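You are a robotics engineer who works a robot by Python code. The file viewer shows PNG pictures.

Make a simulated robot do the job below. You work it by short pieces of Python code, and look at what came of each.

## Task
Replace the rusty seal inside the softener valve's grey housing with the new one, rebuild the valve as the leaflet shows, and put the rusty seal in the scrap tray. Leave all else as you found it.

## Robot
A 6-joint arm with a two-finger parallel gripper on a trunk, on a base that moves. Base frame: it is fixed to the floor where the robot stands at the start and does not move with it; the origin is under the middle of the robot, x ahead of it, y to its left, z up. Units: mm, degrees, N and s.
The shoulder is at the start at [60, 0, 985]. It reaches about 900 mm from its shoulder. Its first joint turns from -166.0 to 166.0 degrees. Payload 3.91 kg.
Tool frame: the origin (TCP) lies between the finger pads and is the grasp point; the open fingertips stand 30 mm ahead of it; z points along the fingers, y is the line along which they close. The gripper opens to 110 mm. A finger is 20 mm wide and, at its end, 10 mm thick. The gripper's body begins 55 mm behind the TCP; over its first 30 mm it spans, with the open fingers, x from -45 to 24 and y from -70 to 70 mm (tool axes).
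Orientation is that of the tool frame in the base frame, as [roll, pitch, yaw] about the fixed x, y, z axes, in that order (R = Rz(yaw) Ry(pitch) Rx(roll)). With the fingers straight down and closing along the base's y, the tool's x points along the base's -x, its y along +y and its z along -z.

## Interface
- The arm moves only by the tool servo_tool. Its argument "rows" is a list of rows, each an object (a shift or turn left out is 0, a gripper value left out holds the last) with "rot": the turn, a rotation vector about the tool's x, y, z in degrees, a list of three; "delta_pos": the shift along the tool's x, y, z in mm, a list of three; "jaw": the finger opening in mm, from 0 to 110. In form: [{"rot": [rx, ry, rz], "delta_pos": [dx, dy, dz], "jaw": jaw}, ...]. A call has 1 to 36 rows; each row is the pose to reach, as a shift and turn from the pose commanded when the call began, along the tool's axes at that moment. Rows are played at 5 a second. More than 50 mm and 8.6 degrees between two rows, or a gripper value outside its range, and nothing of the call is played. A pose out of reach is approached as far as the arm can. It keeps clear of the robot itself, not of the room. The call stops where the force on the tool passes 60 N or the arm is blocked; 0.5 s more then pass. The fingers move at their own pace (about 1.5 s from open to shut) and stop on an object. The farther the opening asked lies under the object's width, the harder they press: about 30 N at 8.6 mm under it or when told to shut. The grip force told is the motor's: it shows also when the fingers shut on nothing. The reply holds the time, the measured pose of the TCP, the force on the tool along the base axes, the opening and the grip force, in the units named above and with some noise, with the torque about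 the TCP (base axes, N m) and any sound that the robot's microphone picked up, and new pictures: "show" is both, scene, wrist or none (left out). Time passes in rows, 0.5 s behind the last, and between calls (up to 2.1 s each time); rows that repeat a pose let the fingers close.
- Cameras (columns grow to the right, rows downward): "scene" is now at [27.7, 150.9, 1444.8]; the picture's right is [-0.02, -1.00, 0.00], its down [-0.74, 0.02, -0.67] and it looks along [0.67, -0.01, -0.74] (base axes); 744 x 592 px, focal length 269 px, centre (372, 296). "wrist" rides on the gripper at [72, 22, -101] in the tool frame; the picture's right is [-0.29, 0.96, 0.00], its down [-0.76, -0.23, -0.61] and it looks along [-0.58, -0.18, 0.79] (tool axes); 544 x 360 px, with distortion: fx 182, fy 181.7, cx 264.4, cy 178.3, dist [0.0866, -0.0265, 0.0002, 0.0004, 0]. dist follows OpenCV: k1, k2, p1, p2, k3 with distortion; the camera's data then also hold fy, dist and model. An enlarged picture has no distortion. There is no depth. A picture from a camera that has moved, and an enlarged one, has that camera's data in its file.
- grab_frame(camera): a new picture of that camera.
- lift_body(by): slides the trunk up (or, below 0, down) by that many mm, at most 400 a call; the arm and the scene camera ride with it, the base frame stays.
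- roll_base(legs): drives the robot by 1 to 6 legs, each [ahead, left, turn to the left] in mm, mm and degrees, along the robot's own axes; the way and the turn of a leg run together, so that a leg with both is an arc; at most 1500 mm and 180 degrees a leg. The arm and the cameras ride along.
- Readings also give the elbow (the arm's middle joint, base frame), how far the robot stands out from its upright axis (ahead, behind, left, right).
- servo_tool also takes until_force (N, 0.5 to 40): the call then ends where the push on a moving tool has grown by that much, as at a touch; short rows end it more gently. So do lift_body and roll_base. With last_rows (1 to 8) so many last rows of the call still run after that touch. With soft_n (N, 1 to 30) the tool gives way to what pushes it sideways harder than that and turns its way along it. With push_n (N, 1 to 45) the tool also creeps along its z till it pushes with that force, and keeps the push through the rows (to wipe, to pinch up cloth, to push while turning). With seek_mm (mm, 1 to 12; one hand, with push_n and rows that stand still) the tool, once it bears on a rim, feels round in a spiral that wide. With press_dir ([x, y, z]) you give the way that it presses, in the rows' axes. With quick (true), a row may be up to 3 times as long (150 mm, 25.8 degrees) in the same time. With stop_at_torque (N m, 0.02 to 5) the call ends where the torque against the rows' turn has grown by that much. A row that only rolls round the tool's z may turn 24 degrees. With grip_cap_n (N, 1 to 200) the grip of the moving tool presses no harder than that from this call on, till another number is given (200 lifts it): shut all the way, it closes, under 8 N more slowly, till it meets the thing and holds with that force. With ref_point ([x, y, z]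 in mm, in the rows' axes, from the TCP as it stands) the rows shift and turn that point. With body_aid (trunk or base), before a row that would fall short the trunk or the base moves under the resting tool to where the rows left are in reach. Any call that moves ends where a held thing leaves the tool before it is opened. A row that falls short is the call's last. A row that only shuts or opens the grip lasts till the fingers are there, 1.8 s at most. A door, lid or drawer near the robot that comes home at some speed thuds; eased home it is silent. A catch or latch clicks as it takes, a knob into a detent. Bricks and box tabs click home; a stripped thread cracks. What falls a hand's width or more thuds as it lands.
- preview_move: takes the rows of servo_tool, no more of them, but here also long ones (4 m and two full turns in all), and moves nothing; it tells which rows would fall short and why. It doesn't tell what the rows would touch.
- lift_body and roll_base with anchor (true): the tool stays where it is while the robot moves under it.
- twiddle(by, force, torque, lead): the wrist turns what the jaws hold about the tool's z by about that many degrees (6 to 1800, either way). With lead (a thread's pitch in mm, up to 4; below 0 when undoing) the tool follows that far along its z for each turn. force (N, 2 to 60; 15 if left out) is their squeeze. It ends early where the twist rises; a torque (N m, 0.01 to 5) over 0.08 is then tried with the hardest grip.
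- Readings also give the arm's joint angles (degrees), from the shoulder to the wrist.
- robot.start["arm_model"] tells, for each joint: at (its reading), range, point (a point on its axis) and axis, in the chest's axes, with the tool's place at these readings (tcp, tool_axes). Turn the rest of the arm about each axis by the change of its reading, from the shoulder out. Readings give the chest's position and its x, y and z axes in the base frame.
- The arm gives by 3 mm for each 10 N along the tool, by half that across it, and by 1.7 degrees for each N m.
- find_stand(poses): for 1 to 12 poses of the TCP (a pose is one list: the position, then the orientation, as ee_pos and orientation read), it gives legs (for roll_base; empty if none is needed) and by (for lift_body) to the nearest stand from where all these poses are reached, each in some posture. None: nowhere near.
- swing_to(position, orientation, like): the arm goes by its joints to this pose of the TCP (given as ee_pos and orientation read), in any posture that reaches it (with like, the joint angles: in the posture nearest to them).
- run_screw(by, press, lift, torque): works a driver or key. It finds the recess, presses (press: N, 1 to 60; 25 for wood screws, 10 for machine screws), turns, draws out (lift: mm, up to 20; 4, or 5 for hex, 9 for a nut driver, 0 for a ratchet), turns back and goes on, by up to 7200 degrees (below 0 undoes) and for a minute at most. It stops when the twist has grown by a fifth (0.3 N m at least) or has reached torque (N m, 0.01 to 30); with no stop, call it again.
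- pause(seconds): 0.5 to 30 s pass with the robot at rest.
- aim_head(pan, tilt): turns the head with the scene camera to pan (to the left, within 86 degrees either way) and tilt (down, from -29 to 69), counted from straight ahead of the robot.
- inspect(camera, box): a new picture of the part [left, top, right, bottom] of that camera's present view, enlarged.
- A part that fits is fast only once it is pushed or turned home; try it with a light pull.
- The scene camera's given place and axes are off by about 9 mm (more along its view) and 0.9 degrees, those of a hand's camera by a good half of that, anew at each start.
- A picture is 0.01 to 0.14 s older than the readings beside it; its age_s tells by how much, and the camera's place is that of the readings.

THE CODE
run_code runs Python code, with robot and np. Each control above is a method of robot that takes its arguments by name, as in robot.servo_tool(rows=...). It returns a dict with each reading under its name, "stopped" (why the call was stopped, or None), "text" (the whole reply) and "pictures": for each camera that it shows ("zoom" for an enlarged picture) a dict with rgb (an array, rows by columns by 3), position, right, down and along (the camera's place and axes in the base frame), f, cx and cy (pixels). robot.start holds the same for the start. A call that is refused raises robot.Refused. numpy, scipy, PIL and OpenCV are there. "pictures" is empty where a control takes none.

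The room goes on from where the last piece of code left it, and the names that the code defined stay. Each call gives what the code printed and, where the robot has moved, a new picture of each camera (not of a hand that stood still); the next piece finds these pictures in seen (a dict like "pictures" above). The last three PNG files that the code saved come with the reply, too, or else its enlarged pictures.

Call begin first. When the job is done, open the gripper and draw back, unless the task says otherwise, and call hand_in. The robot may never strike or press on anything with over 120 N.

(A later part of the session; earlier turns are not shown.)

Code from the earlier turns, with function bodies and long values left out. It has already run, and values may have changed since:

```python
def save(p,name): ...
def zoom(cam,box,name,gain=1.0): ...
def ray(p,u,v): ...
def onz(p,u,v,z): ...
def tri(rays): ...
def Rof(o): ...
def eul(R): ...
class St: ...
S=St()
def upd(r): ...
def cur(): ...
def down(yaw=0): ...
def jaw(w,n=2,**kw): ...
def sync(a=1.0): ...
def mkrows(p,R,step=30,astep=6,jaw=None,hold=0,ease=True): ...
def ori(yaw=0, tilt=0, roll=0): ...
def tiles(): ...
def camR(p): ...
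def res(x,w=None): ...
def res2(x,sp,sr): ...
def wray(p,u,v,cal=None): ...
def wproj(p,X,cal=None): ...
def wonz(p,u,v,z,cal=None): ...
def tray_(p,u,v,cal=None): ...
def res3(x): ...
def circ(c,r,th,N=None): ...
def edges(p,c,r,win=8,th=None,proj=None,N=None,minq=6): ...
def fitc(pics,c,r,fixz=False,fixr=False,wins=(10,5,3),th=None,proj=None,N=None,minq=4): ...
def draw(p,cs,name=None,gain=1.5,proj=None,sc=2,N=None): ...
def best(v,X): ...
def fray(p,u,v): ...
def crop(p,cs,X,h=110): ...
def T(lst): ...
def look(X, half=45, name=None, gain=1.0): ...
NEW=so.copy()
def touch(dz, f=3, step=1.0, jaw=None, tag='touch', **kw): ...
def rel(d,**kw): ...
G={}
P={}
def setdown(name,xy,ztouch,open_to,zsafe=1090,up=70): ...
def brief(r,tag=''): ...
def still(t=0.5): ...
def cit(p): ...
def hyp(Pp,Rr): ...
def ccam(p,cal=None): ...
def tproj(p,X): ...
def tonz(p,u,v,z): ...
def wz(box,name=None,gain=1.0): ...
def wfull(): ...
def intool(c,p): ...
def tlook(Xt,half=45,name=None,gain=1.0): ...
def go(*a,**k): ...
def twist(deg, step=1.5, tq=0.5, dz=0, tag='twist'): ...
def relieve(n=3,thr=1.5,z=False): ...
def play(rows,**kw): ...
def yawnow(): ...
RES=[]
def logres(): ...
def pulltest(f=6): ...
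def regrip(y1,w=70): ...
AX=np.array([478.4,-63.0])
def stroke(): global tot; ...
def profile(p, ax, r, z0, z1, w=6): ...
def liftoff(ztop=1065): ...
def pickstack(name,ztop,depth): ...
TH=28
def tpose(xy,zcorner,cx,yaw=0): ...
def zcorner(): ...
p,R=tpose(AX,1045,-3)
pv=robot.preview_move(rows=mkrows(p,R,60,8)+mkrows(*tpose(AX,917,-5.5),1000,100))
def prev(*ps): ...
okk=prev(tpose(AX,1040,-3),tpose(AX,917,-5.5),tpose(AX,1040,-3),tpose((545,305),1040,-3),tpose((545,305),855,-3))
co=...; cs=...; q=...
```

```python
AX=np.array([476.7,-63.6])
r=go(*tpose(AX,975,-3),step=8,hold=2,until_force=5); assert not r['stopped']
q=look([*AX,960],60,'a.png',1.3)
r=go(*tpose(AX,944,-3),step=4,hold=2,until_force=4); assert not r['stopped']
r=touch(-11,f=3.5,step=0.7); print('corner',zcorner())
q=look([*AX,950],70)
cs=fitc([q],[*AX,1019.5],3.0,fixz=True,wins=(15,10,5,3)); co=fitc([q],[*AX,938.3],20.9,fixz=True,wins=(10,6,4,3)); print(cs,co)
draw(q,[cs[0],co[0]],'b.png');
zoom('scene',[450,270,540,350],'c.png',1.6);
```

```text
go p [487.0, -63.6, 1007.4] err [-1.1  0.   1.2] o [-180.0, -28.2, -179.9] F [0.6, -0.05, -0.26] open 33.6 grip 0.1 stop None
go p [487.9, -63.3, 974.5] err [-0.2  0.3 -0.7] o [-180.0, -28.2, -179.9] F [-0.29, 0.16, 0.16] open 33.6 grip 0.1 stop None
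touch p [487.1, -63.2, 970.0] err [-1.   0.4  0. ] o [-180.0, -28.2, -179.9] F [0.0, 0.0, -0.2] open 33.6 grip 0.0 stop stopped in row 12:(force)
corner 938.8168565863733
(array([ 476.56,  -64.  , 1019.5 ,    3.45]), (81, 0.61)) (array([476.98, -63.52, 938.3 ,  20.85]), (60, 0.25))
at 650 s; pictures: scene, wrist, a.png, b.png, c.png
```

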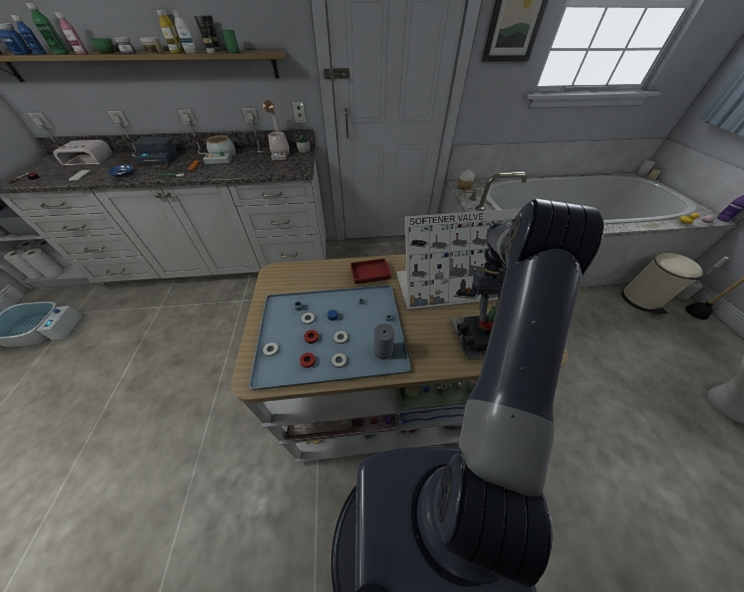

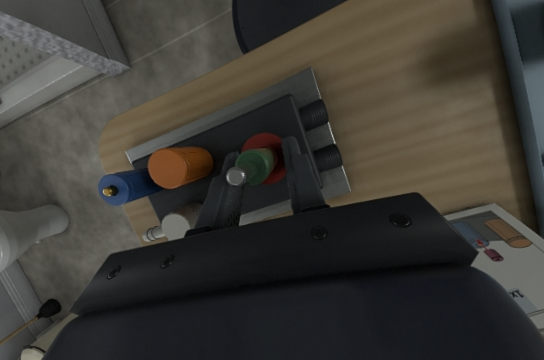

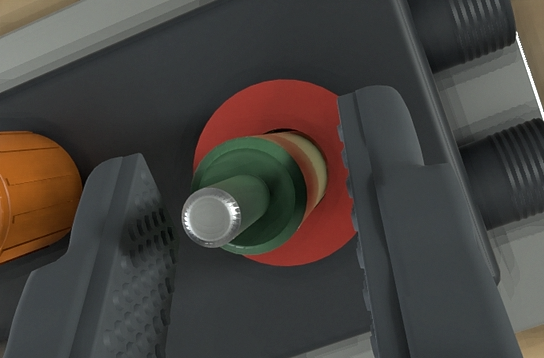

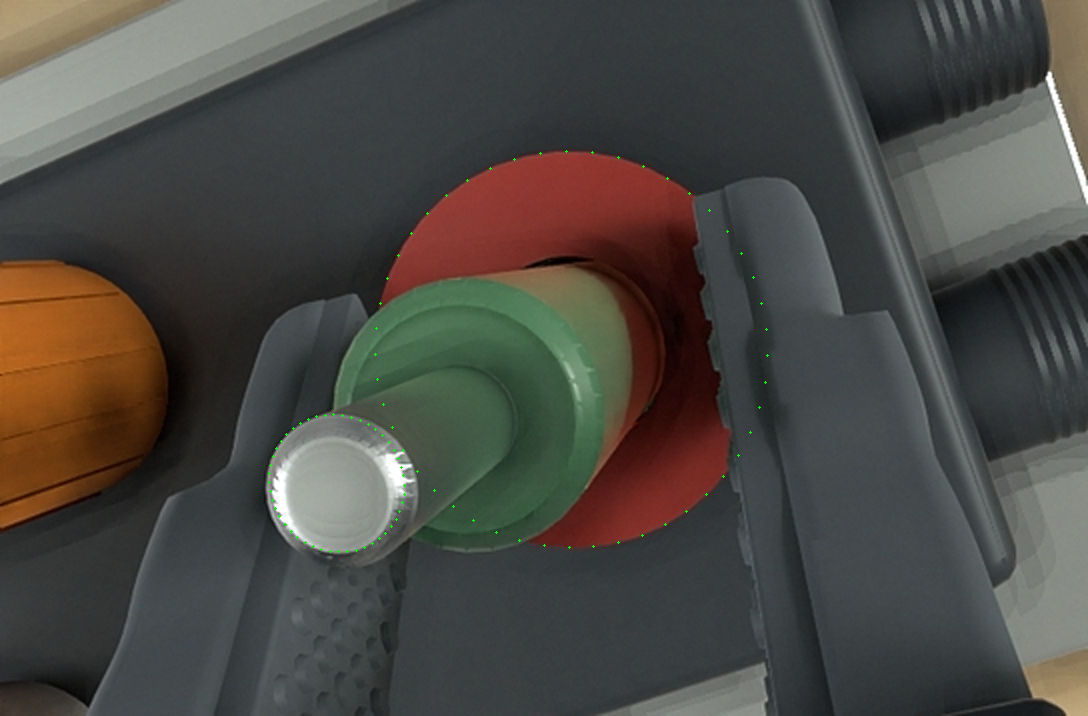

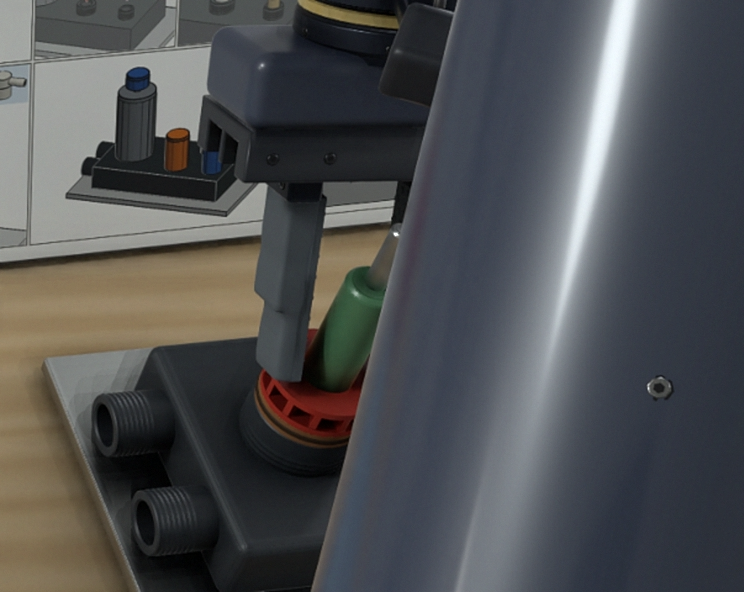

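```python
rel([0.2,0,2],hold=1,quiet=True); jaw(56,3)
r=rel([0,0,-13.5],step=2,hold=2,until_force=4); assert not r['stopped']
jaw(0,4,grip_cap_n=16); brief(still()); G['spacer1']=S.cp.copy()
r=touch(12,f=6,step=1); assert not r['stopped']
q=look([*AX,960],70,'a.png',1.3)
zoom('scene',[455,285,515,338],'c.png',1.6);
```

```text
jaw p [488.1, -64.6, 970.9] err [-0.2 -1.  -1.1] o [-180.0, -28.2, -179.9] F [-0.21, -0.09, 0.11] open 55.7 grip 0.1 stop None
go p [487.8, -63.7, 957.7] err [-0.5 -0.1 -0.8] o [-180.0, -28.2, -179.9] F [0.15, -0.11, -0.21] open 55.7 grip 0.1 stop None
jaw p [487.9, -63.9, 957.5] err [-0.4 -0.3 -1. ] o [-180.0, -28.1, -179.9] F [0.04, 0.13, 0.36] open 41.4 grip 15.0 stop None
 p [487.8, -63.9, 957.5] err [-0.5 -0.3 -1. ] o [-180.0, -28.1, -179.9] F [0.48, 0.33, 1.23] open 41.4 grip 14.4 stop None
touch p [488.3, -64.2, 969.2] err [-0.  -0.6 -1.3] o [-180.0, -28.1, -179.9] F [0.3, -0.3, -0.4] open 41.4 grip 13.7 stop None
at 659 s; pictures: scene, wrist, a.png, c.png
```

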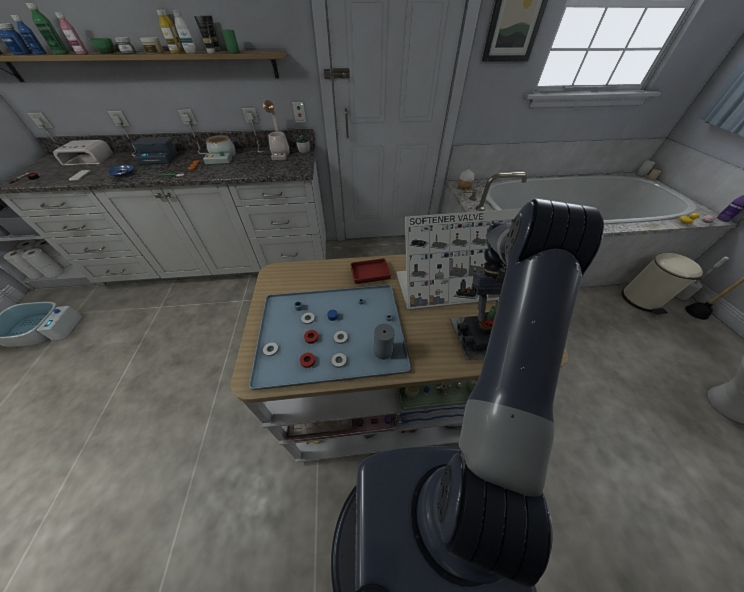

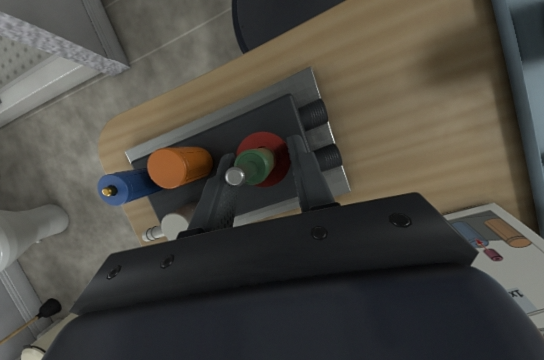

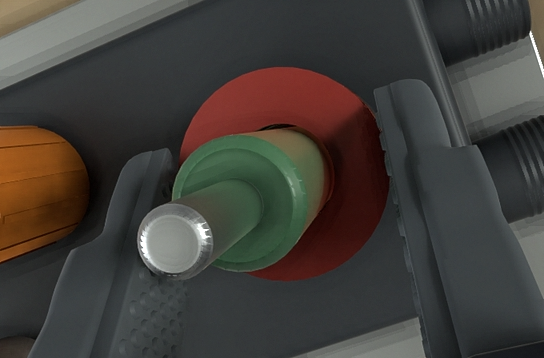

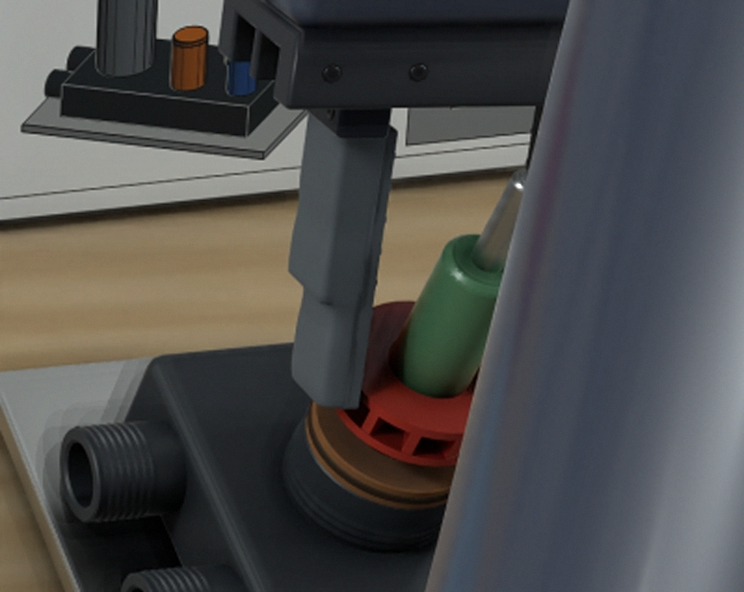

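```python
r=touch(1040-zcorner(),f=6,step=3,tag='lift'); assert not r['stopped']
q=tlook([0,0,20],50,'a.png',1.3)
go(*tpose((545,305),1040,-3),step=35,quiet=True)
go(*tpose((545,305),864.5,-3),step=25,hold=2)
r=touch(-14,f=3.5,step=1); assert r['stopped']; print(zcorner())
still(); P['spacer1']=S.cp.copy(); jaw(56,3); rel([0,0,45],step=12)
q=look([545,305,868],50,'b.png',1.3)
```

```text
lift p [487.4, -63.6, 1070.4] err [-0.9 -0.  -0.8] o [-179.8, -27.9, -179.9] F [0.3, 0.6, 0.4] open 41.4 grip 14.7 stop None
go p [553.5, 304.1, 894.7] err [-2.9 -0.9 -1. ] o [-179.8, -28.1, -180.0] F [-0.03, 0.06, -0.39] open 41.4 grip 13.7 stop None
touch p [554.9, 304.8, 886.5] err [-1.5 -0.2  0. ] o [-179.8, -28.1, 180.0] F [0.1, 0.8, 0.4] open 41.4 grip 14.3 stop stopped in row 10:(force)
855.3168565863733
jaw p [554.7, 304.7, 886.7] err [-1.7 -0.3  0.2] o [-179.8, -28.1, 180.0] F [0.19, 0.06, 0.17] open 56.5 grip 0.1 stop None
go p [553.6, 306.1, 932.4] err [-2.8  1.1  0.9] o [-179.8, -28.1, 180.0] F [0.1, 0.2, 0.8] open 56.5 grip 0.2 stop None
at 678 s; pictures: scene, wrist, a.png, b.png
```

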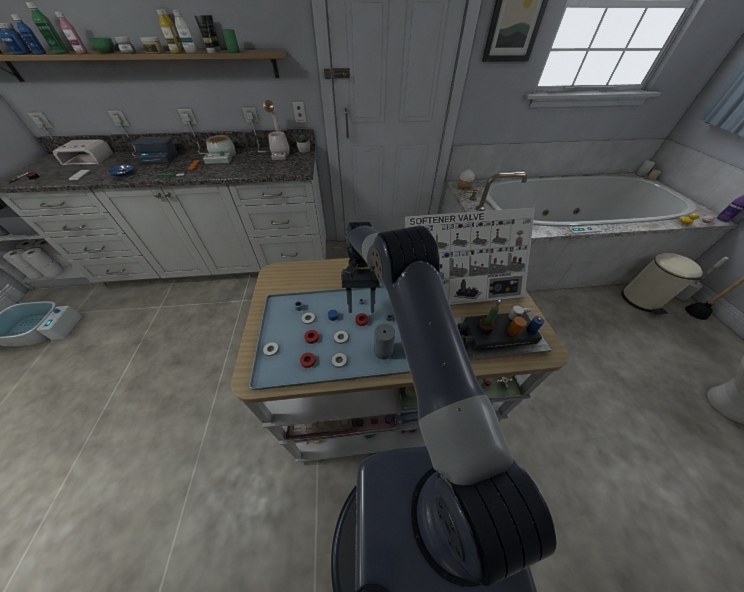

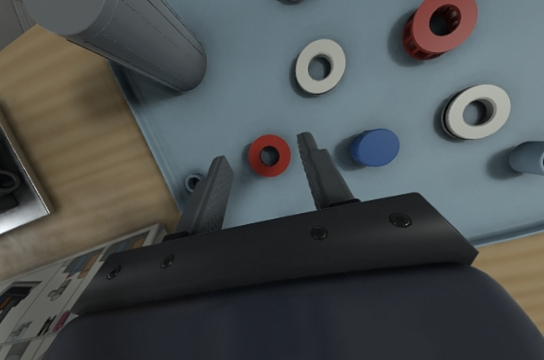

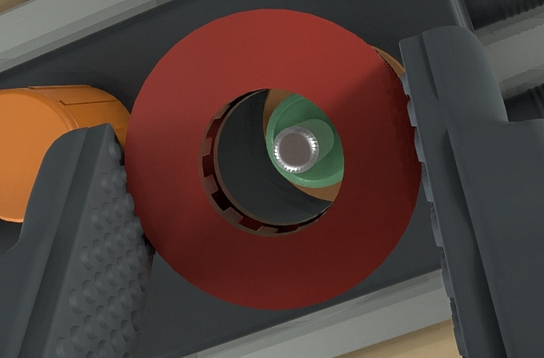

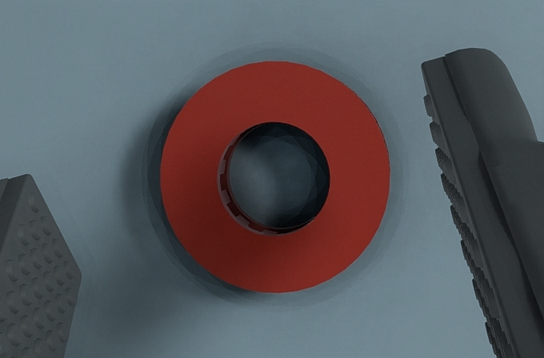

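```python
go(*tpose((545,305),1040,-3),quiet=True)
go(*tpose(AX,1040,-5.5),step=35,jaw=33,hold=2); still()
q=look([*AX,960],40)
cs=fitc([q],[*AX,990],9.9,fixz=True,wins=(12,8,5,3)); co=fitc([q],[*AX,924],21.1,fixz=True,wins=(14,8,4,3)); print(cs,co)
draw(q,[cs[0],co[0]],'a.png');
assert np.linalg.norm(cs[0][:2]-AX)<2
r=go(*tpose(AX,960,-5.5),step=8,hold=0,until_force=5); assert not r['stopped']
r=go(*tpose(AX,930,-5.5),step=4,hold=2,until_force=4); assert not r['stopped']
r=touch(-11,f=3.5,step=0.7); print('corner',zcorner()); assert r['stopped'] and abs(zcorner()-924.6)<2.5
q=look([*AX,940],80)
co=fitc([q],[*AX,924],21.1,fixz=True,wins=(10,6,4,3)); print(co)
draw(q,[co[0]],'b.png');
```

```text
go p [485.6, -62.8, 1072.9] err [-0.3  0.8  1.7] o [-179.8, -28.3, 179.9] F [0.12, -0.23, -0.15] open 32.9 grip 0.2 stop None
(array([477.6 , -63.91, 990.  ,   9.73]), (74, 0.22)) (array([477.92, -63.54, 924.  ,  20.86]), (55, 0.21))
go p [484.3, -64.1, 992.4] err [-1.6 -0.5  1.2] o [-179.8, -28.4, 179.9] F [-1.1, 0.9, 0.5] open 32.9 grip 0.1 stop None
go p [485.5, -63.3, 963.1] err [-0.4  0.3  1.9] o [-179.8, -28.3, 179.9] F [0.08, 0.06, 0.33] open 32.9 grip 0.1 stop None
touch p [484.3, -63.1, 954.6] err [-1.6  0.5  0. ] o [-179.8, -28.4, 179.9] F [-0.2, -1.0, -0.1] open 32.9 grip 0.0 stop stopped in row 15:(force)
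corner 923.4168565863733
(array([477.6 , -63.67, 924.  ,  20.65]), (55, 0.19))
at 693 s; pictures: scene, wrist, a.png, b.png
```

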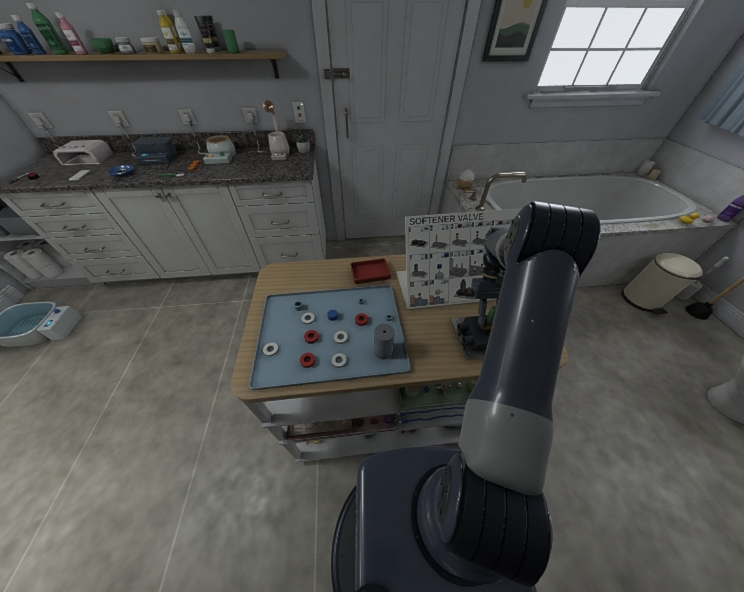

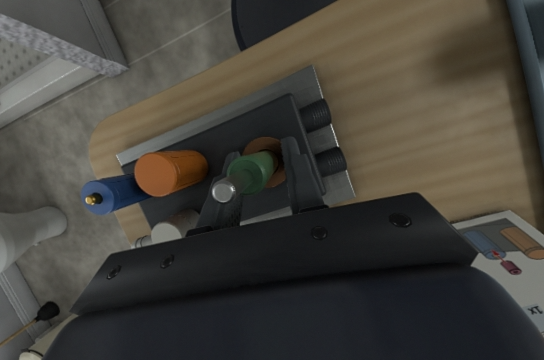

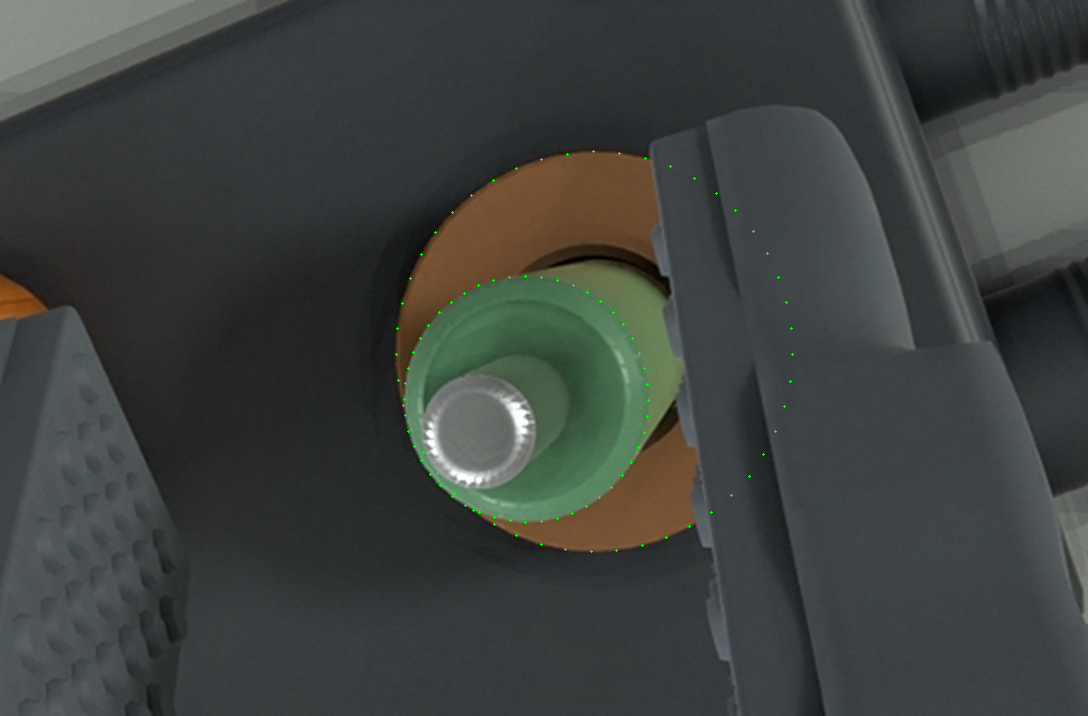

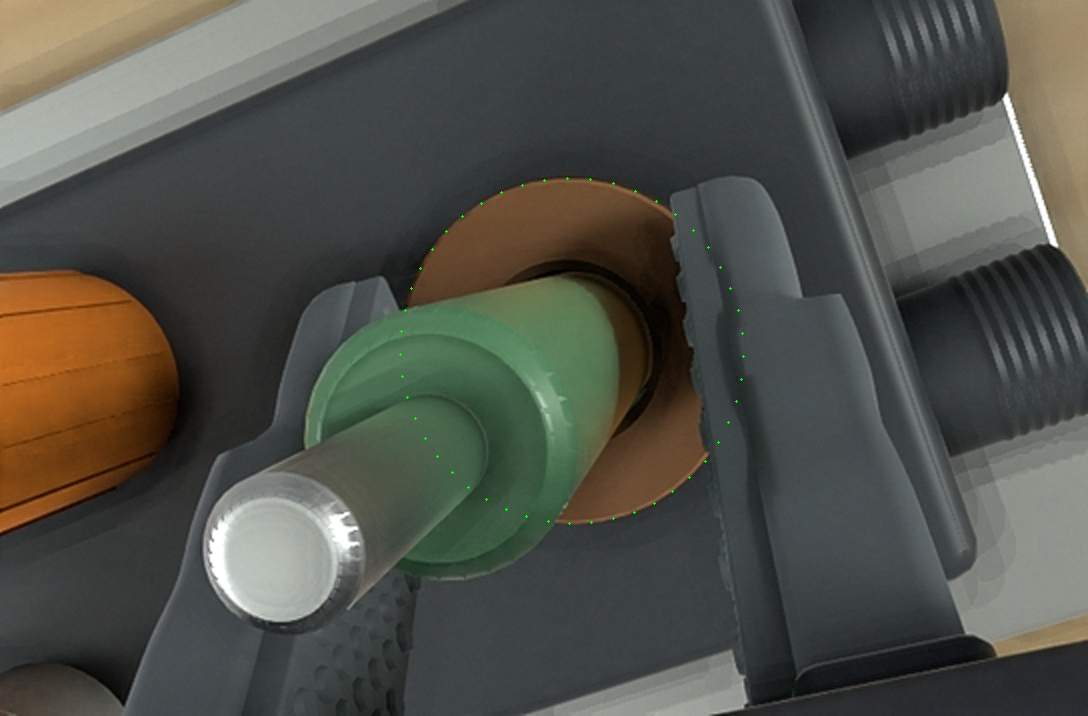

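```python
AX=np.array([477.5,-63.7])
rel([1.0,-0.1,2],hold=1,quiet=True); jaw(56,3)
r=rel([0,0,-8.0],step=1.5,hold=2,until_force=4); assert not r['stopped']
jaw(0,4,grip_cap_n=16); brief(still()); G['rusty']=S.cp.copy()
r=touch(12,f=6,step=1); assert not r['stopped']
q=look([*AX,950],80,'a.png',1.3)
zoom('scene',[455,290,515,343],'c.png',1.8);
```

```text
jaw p [485.0, -63.2, 956.3] err [-1.9  0.5 -0.3] o [-179.9, -28.1, 180.0] F [-0.06, -0.02, 0.14] open 55.5 grip 0.0 stop None
go p [486.0, -64.0, 949.8] err [-0.9 -0.3  1.2] o [-179.9, -28.1, 180.0] F [-0.33, 0.28, -0.2] open 55.5 grip 0.0 stop None
jaw p [485.4, -62.8, 949.6] err [-1.5  0.9  1. ] o [-179.8, -27.9, 179.9] F [-0.01, 0.1, 0.17] open 41.7 grip 14.0 stop None
 p [485.4, -62.8, 949.5] err [-1.5  0.9  0.9] o [-179.8, -27.9, 179.9] F [0.02, 0.04, 0.5] open 41.7 grip 14.7 stop None
touch p [485.7, -64.3, 959.8] err [-1.2 -0.6 -0.8] o [-179.8, -27.9, 179.9] F [0.2, 0.7, -0.3] open 41.7 grip 14.0 stop None
at 703 s; pictures: scene, wrist, a.png, c.png
```

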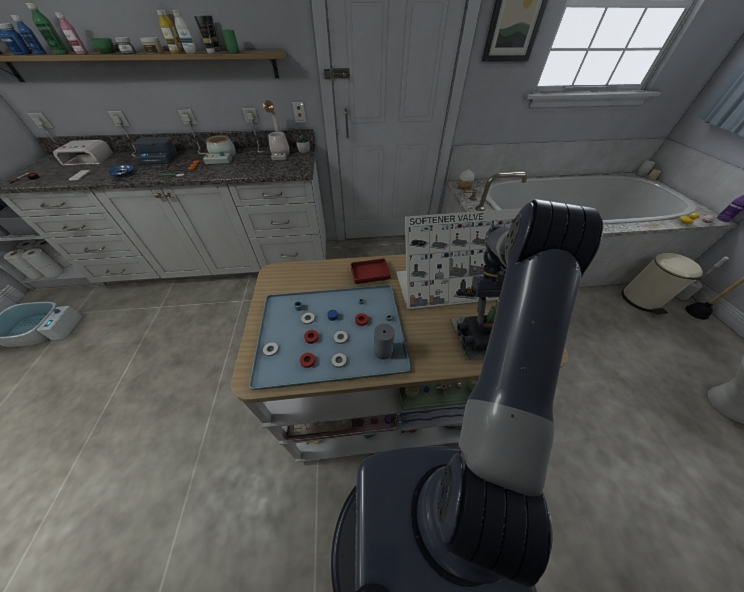

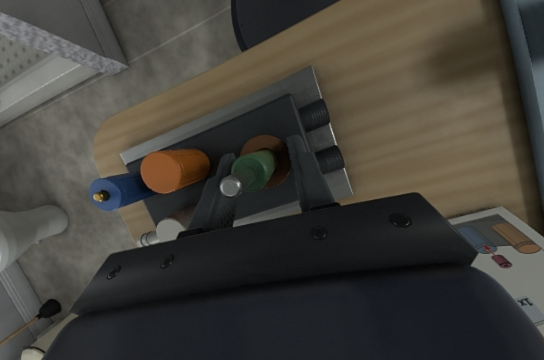

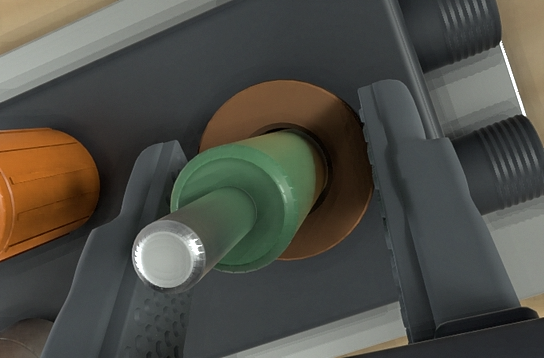

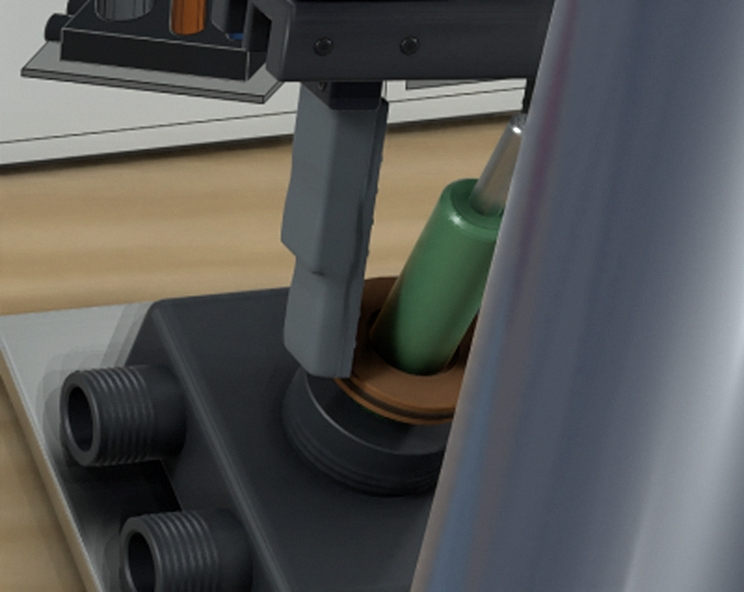

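```python
r=touch(1040-zcorner(),f=6,step=3.2,tag='lift'); assert not r['stopped']
q=look([*AX,1040],50); RUSTQ=q
co=fitc([q],[*AX,1046],21.0,fixz=True,wins=(10,6,4,3)); print(co, 'in tool',intool(co[0],q)); draw(q,[co[0]],'a.png')
go(*tpose((520,150),1040,-5.5),step=30,quiet=True)
go(*tpose((540,280),1020,-5.5),step=30)
path=[tpose((560,290),1000,-5.5,y) for y in (40,80,120,160)]+[tpose((770,275),930,-5.5,160),tpose((770,275),856,-5.5,160)]
prev(*path)
sc=robot.grab_frame(camera='scene')['pictures']['scene']
print(onz(sc,370,271,865), 'check seal2',onz(sc,308,318,862),'cap',onz(sc,333,314,872))
```

```text
lift p [485.6, -62.2, 1071.9] err [-1.3  1.5  0.7] o [-179.8, -27.8, 179.9] F [-0.8, -0.3, 0.4] open 41.7 grip 14.9 stop None
(array([ 477.64,  -63.68, 1046.  ,   20.74]), (79, 0.36)) in tool [-3.62  0.02 26.6 ]
go p [547.6, 278.5, 1050.1] err [-1.6 -1.5 -1.1] o [-179.9, -28.1, 180.0] F [-1.0, 0.1, -0.5] open 41.7 grip 14.5 stop None
every row is in reach
[781.15 274.84 865.  ] check seal2 [558.3  484.59 862.  ] cap [565.7  401.05 872.  ]
at 715 s; pictures: scene, wrist, a.png
```

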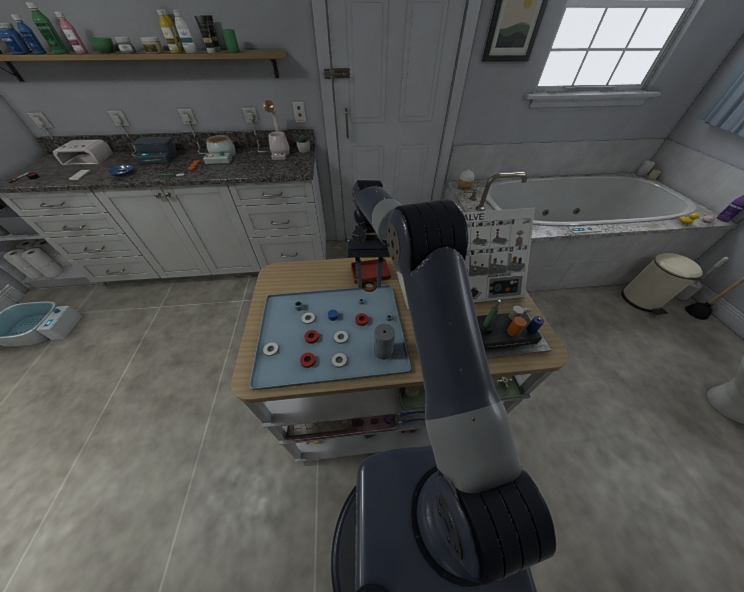

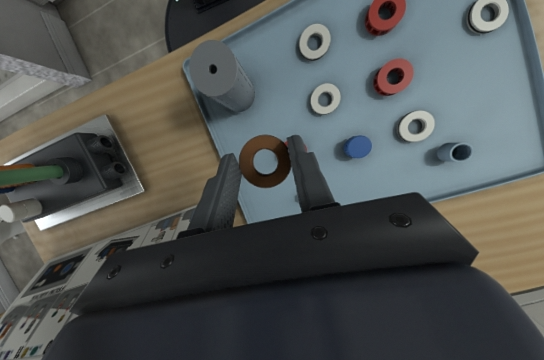

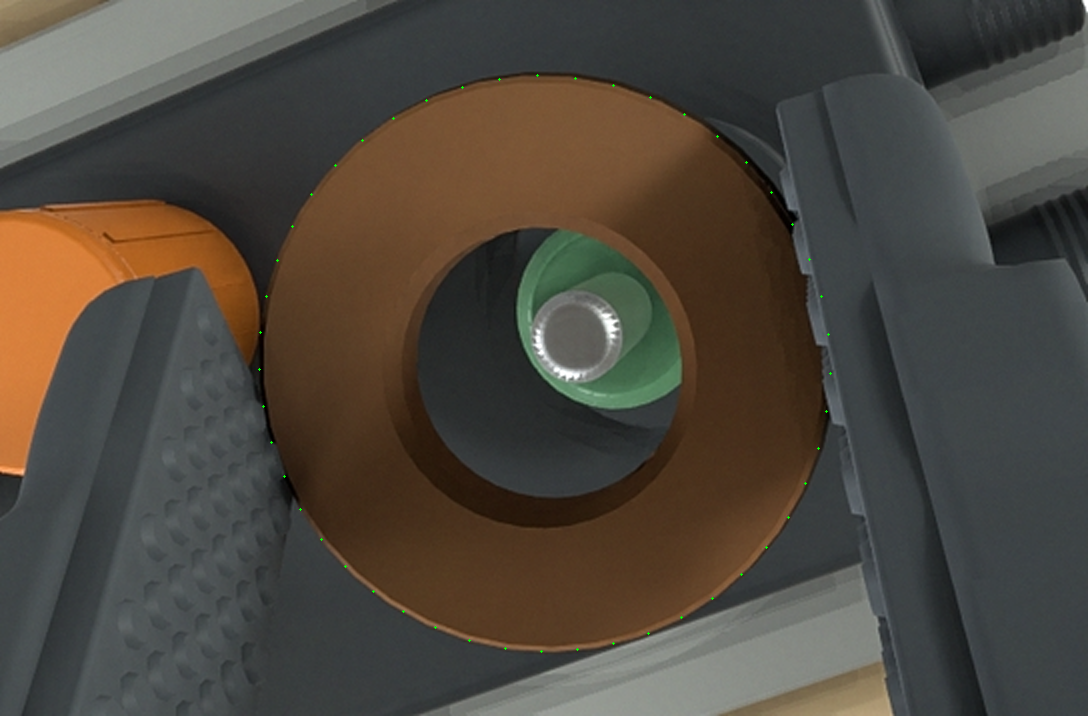

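```python
for p,R in path[:4]: go(p,R,astep=6,hold=0,quiet=True)
go(*tpose((770,280),935,-5.5,160),step=25,hold=2); still(); print(S.r['joint angles'])
q=wz([130,40,400,219],'a.png',1.3); SQ=q
```

```text
go p [758.7, 285.4, 965.3] err [-2.6  2.2 -0.9] o [179.7, -27.9, -19.9] F [0.05, -0.13, -0.03] open 41.7 grip 14.4 stop None
[-16.4, 71.6, 0.0, 32.5, -20.2, 54.7, -134.8]
at 727 s; pictures: scene, wrist, a.png
```

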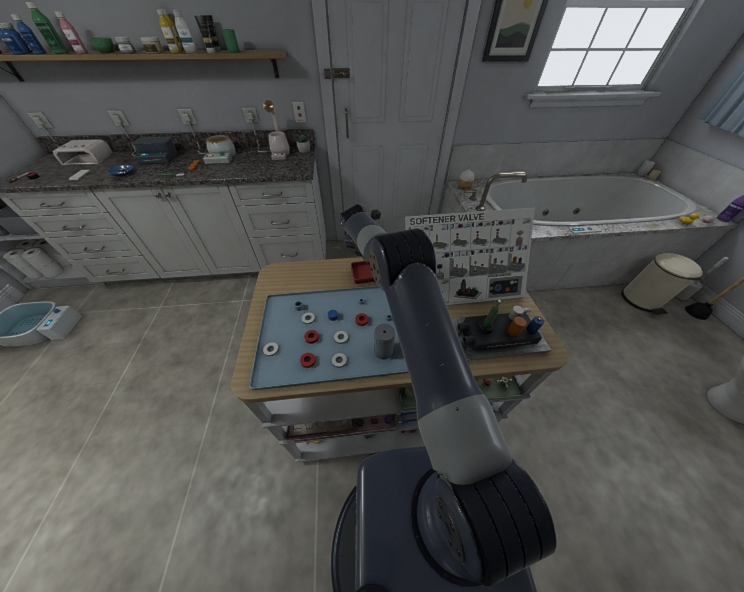

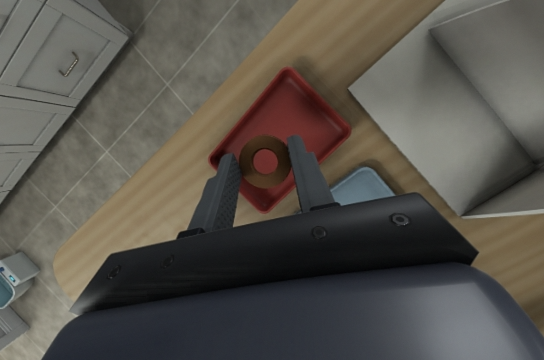

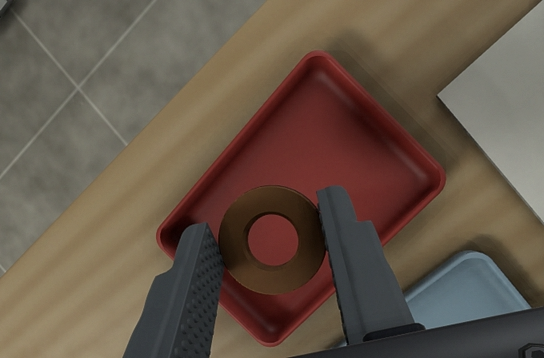

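```python
cn=np.array([wonz(SQ,*uv,872) for uv in [(316,47),(450,180),(270,350),(152,238)]]); print(cn,cn.mean(0))
SC=cn.mean(0)[:2]
if prev(tpose(SC,900,-5.5,160),tpose(SC,850,-5.5,160)):
    go(*tpose(SC,900,-5.5,160),step=15,quiet=True)
    r=go(*tpose(SC,864,-5.5,160),step=5,hold=1,until_force=4)
    if not r['stopped']:
        r=touch(-14,f=3.5,step=1); print(zcorner())
    q=wz([130,40,400,219],'a.png',1.3)
```

```text
[[837.65 215.24 872.  ]
 [742.85 196.43 872.  ]
 [717.3  329.92 872.  ]
 [812.1  349.01 872.  ]] [777.48 272.65 872.  ]
every row is in reach
go p [767.6, 276.7, 895.0] err [-1.2  0.9 -0.2] o [179.7, -27.9, -19.9] F [-0.3, 0.2, 0.4] open 41.7 grip 15.1 stop None
touch p [766.0, 277.1, 886.7] err [-2.8  1.3  0. ] o [179.7, -27.9, -19.9] F [-0.5, 0.9, 0.8] open 41.7 grip 14.4 stop stopped in row 11:(force)
855.5168565863734
at 734 s; pictures: scene, wrist, a.png
```

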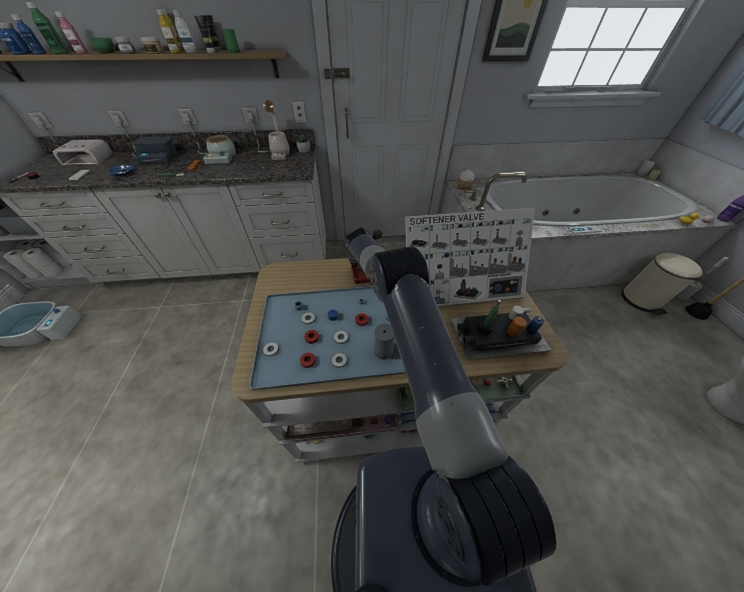

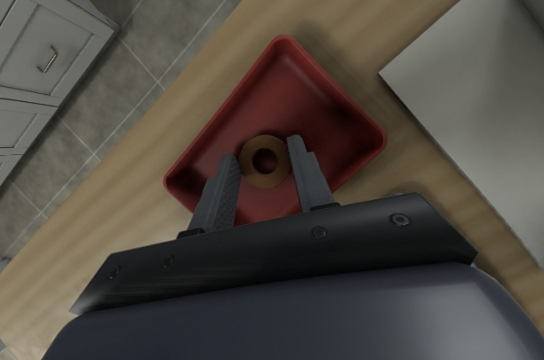

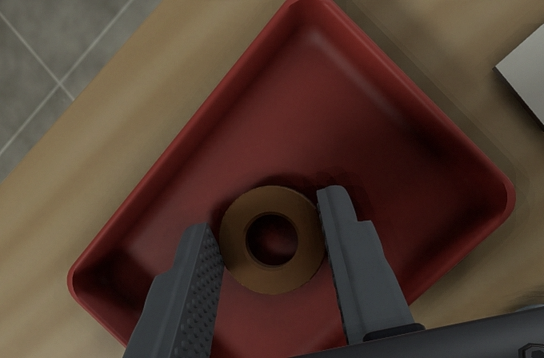

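```python
jaw(54,3); rel([0,0,70],step=12)
q=wz([130,40,400,219],'a.png',1.3)
go(*tpose((580,300),1000,-5.5,160),step=25,quiet=True)
for y in (120,80,40,0): go(*tpose((560,300),1000,-5.5,y),astep=7,hold=0,quiet=True)
NXY=NEW[:2].copy()
path=[tpose((500,440),980,-5.5,-42),tpose(NXY,930,-5.5,-84),tpose(NXY,852,-5.5,-84)]
if prev(*path):
    go(*path[0],quiet=True); go(*path[1],quiet=True)
    go(*tpose(NXY,885,-5.5,-84),step=15,hold=2); still(); print(S.r['joint angles'])
    q=look([*NXY,861],50)
    co=fitc([q],[*NXY,861],20.9,fixz=True,wins=(24,12,6,3)); print(co); 
    ci=fitc([q],[*co[0][:2],860.5],10.3,fixz=True,wins=(6,4,3)); print(ci); draw(q,[co[0],ci[0]],'b.png',gain=1.1)
```

```text
jaw p [766.0, 277.0, 886.6] err [-2.8  1.2 -0.1] o [179.5, -27.9, -19.9] F [-0.16, -0.11, 0.31] open 54.5 grip 0.0 stop None
go p [766.1, 277.8, 957.6] err [-2.7  2.   0.9] o [179.5, -27.9, -19.9] F [0.3, 0.2, -0.4] open 54.5 grip 0.0 stop None
every row is in reach
go p [436.7, 565.2, 915.9] err [-3.2  1.  -0.3] o [-179.6, -27.8, 96.2] F [-0.13, 0.06, -0.15] open 54.5 grip 0.0 stop None
[-39.5, 57.3, 0.0, 72.7, 37.4, 40.3, 96.5]
(array([443.45, 573.93, 861.  ,  20.87]), (90, 0.22))
(array([443.44, 573.92, 860.5 ,  10.24]), (88, 0.21))
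at 754 s; pictures: scene, wrist, a.png, b.png
```

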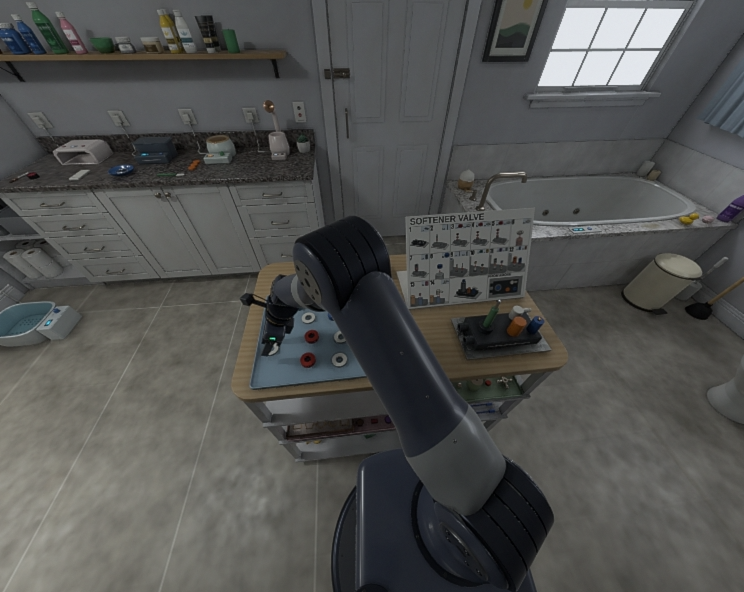

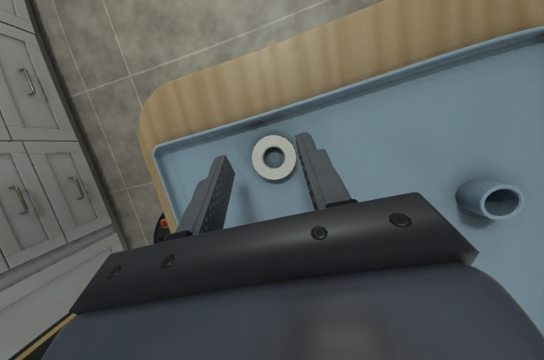

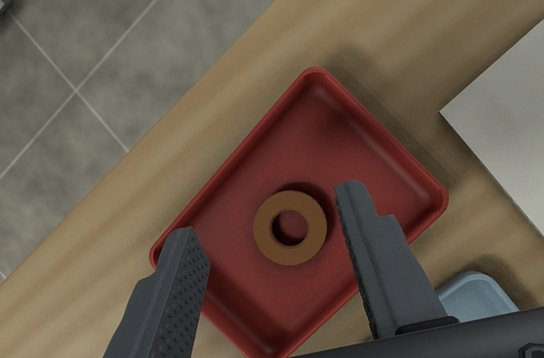

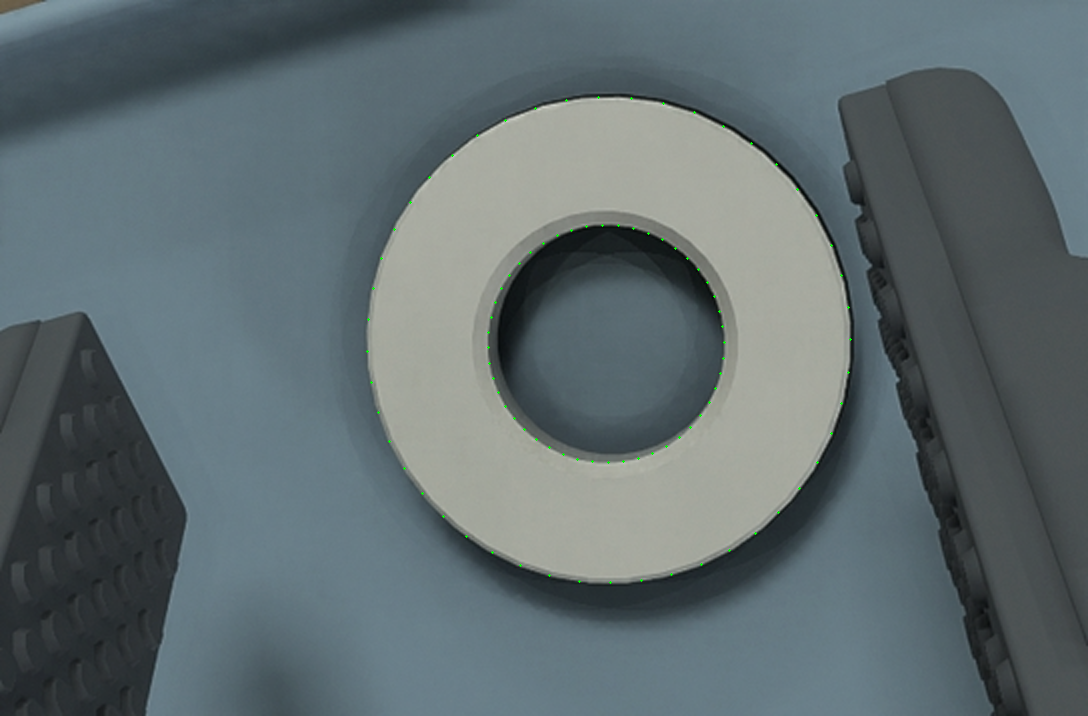

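```python
NXY=co[0][:2].copy()
go(*tpose(NXY,863,-5.5,-84),step=8,hold=2,until_force=4); assert not S.r['stopped']
r=touch(-13,f=3.5,step=0.7); print(zcorner()); assert r['stopped'] and abs(zcorner()-854)<2.5
rel([0,0,1.3],hold=2)
zc=zcorner(); q=look([*NXY,zc+6],50)
co=fitc([q],[*NXY,zc+5.6],20.9,fixz=True,wins=(12,6,3)); print(co,intool(co[0],q))
jaw(0,4,grip_cap_n=16); brief(still())
rel([0,0,25],step=5)
q=look([*NXY,zc+31],50); co=fitc([q],[*NXY,zc+30.6],20.9,fixz=True,wins=(12,6,3)); print(co,intool(co[0],q))
draw(q,[co[0]],'a.png',gain=1.1);
```

```text
go p [440.8, 565.5, 893.8] err [-3.6  0.7 -0.4] o [-179.6, -27.9, 96.1] F [0.13, 0.1, 0.22] open 54.5 grip 0.0 stop None
touch p [439.6, 565.3, 885.5] err [-4.8  0.5  0. ] o [-179.7, -27.8, 96.1] F [-0.1, -0.9, 0.6] open 54.5 grip 0.3 stop stopped in row 17:(force)
854.3168565863733
go p [439.9, 564.9, 886.5] err [-4.5  0.1 -0.3] o [-179.5, -27.7, 95.9] F [-0.34, -0.17, 0.52] open 54.5 grip 0.1 stop None
(array([443.81, 574.19, 861.22,  20.87]), (90, 0.26)) [-3.67  0.38 27.02]
jaw p [440.2, 565.0, 886.8] err [-4.2  0.2  0. ] o [180.0, -27.9, 96.2] F [0.15, 0.01, 0.15] open 41.6 grip 14.2 stop None
 p [440.2, 565.0, 886.8] err [-4.2  0.2  0. ] o [180.0, -27.9, 96.2] F [-0.08, -0.26, -0.04] open 41.6 grip 14.0 stop None
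go p [441.1, 565.4, 912.3] err [-3.3  0.6  0.5] o [180.0, -27.9, 96.2] F [0.5, 0.6, -0.8] open 41.6 grip 13.5 stop None
(array([443.32, 574.39, 886.22,  20.83]), (86, 0.42)) [-3.45 -0.08 27.14]
at 765 s; pictures: scene, wrist, a.png
```

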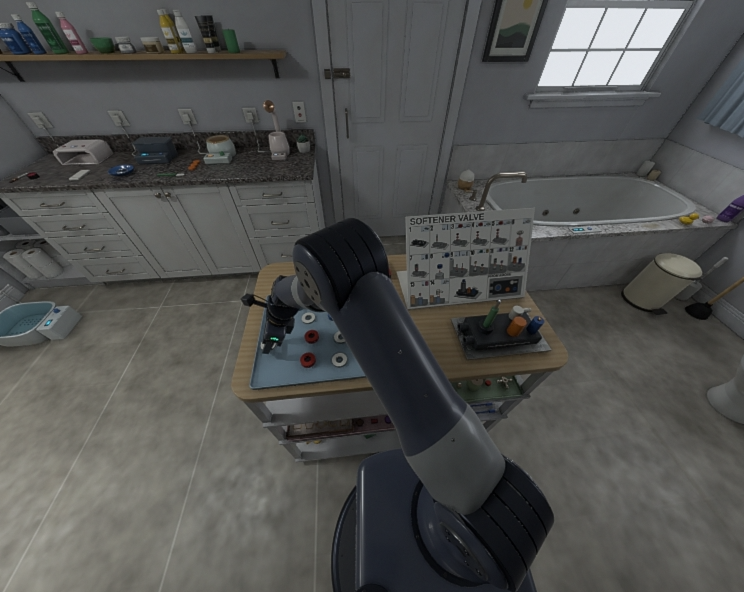

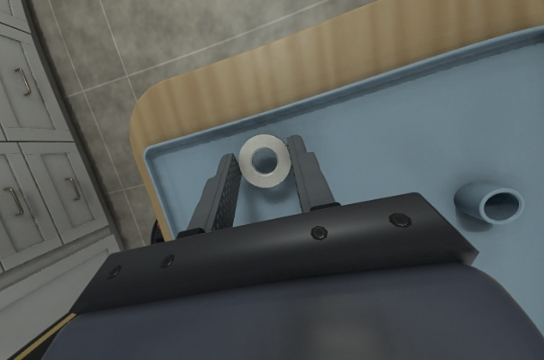

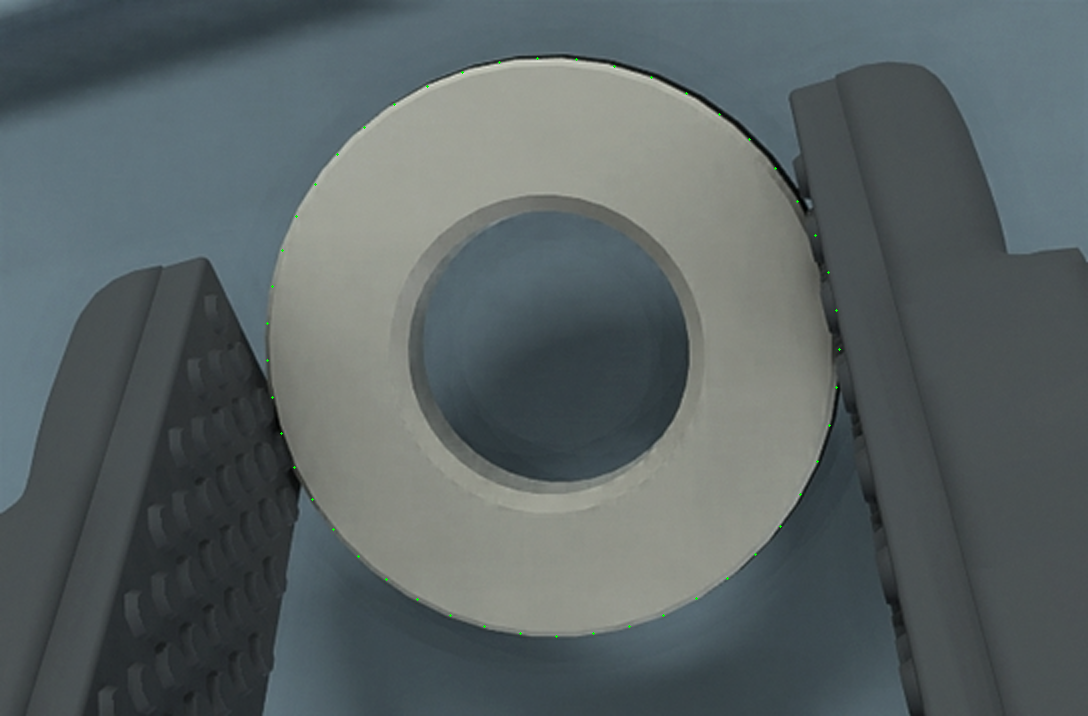

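```python
HELD=intool(co[0],q)
go(*tpose(NXY,1000,-5.5,-84),step=25,quiet=True)
go(*tpose((490,400),1040,-5.5,-42),step=30,quiet=True)
go(*tpose((490,200),1040,-5.5,0),step=30,quiet=True)
go(*tpose(AX,1040,-5.5),step=30,quiet=True)
go(*tpose(AX,1028,-5.5),step=6,hold=2,until_force=4); still()
def held_world(): return S.cp+S.cR@HELD
q=look(held_world(),50); co=fitc([q],held_world(),20.85,fixz=True,wins=(10,5,3)); print(co,intool(co[0],q))
cs=fitc([q],[*AX,1018.5],3.8,fixz=True,fixr=True,wins=(25,12,6,3)); print(cs)
draw(q,[co[0],cs[0]],'a.png',gain=1.1);
```

```text
go p [485.5, -63.8, 1058.2] err [-1.2 -0.1 -1. ] o [-179.9, -28.4, -179.8] F [-0.19, 0.43, -0.46] open 41.6 grip 13.8 stop None
(array([ 477.13,  -63.85, 1033.6 ,   20.87]), (87, 0.27)) [-3.53 -0.15 27.1 ]
(array([ 477.42,  -63.93, 1018.5 ,    3.8 ]), (83, 0.59))
at 777 s; pictures: scene, wrist, a.png
```

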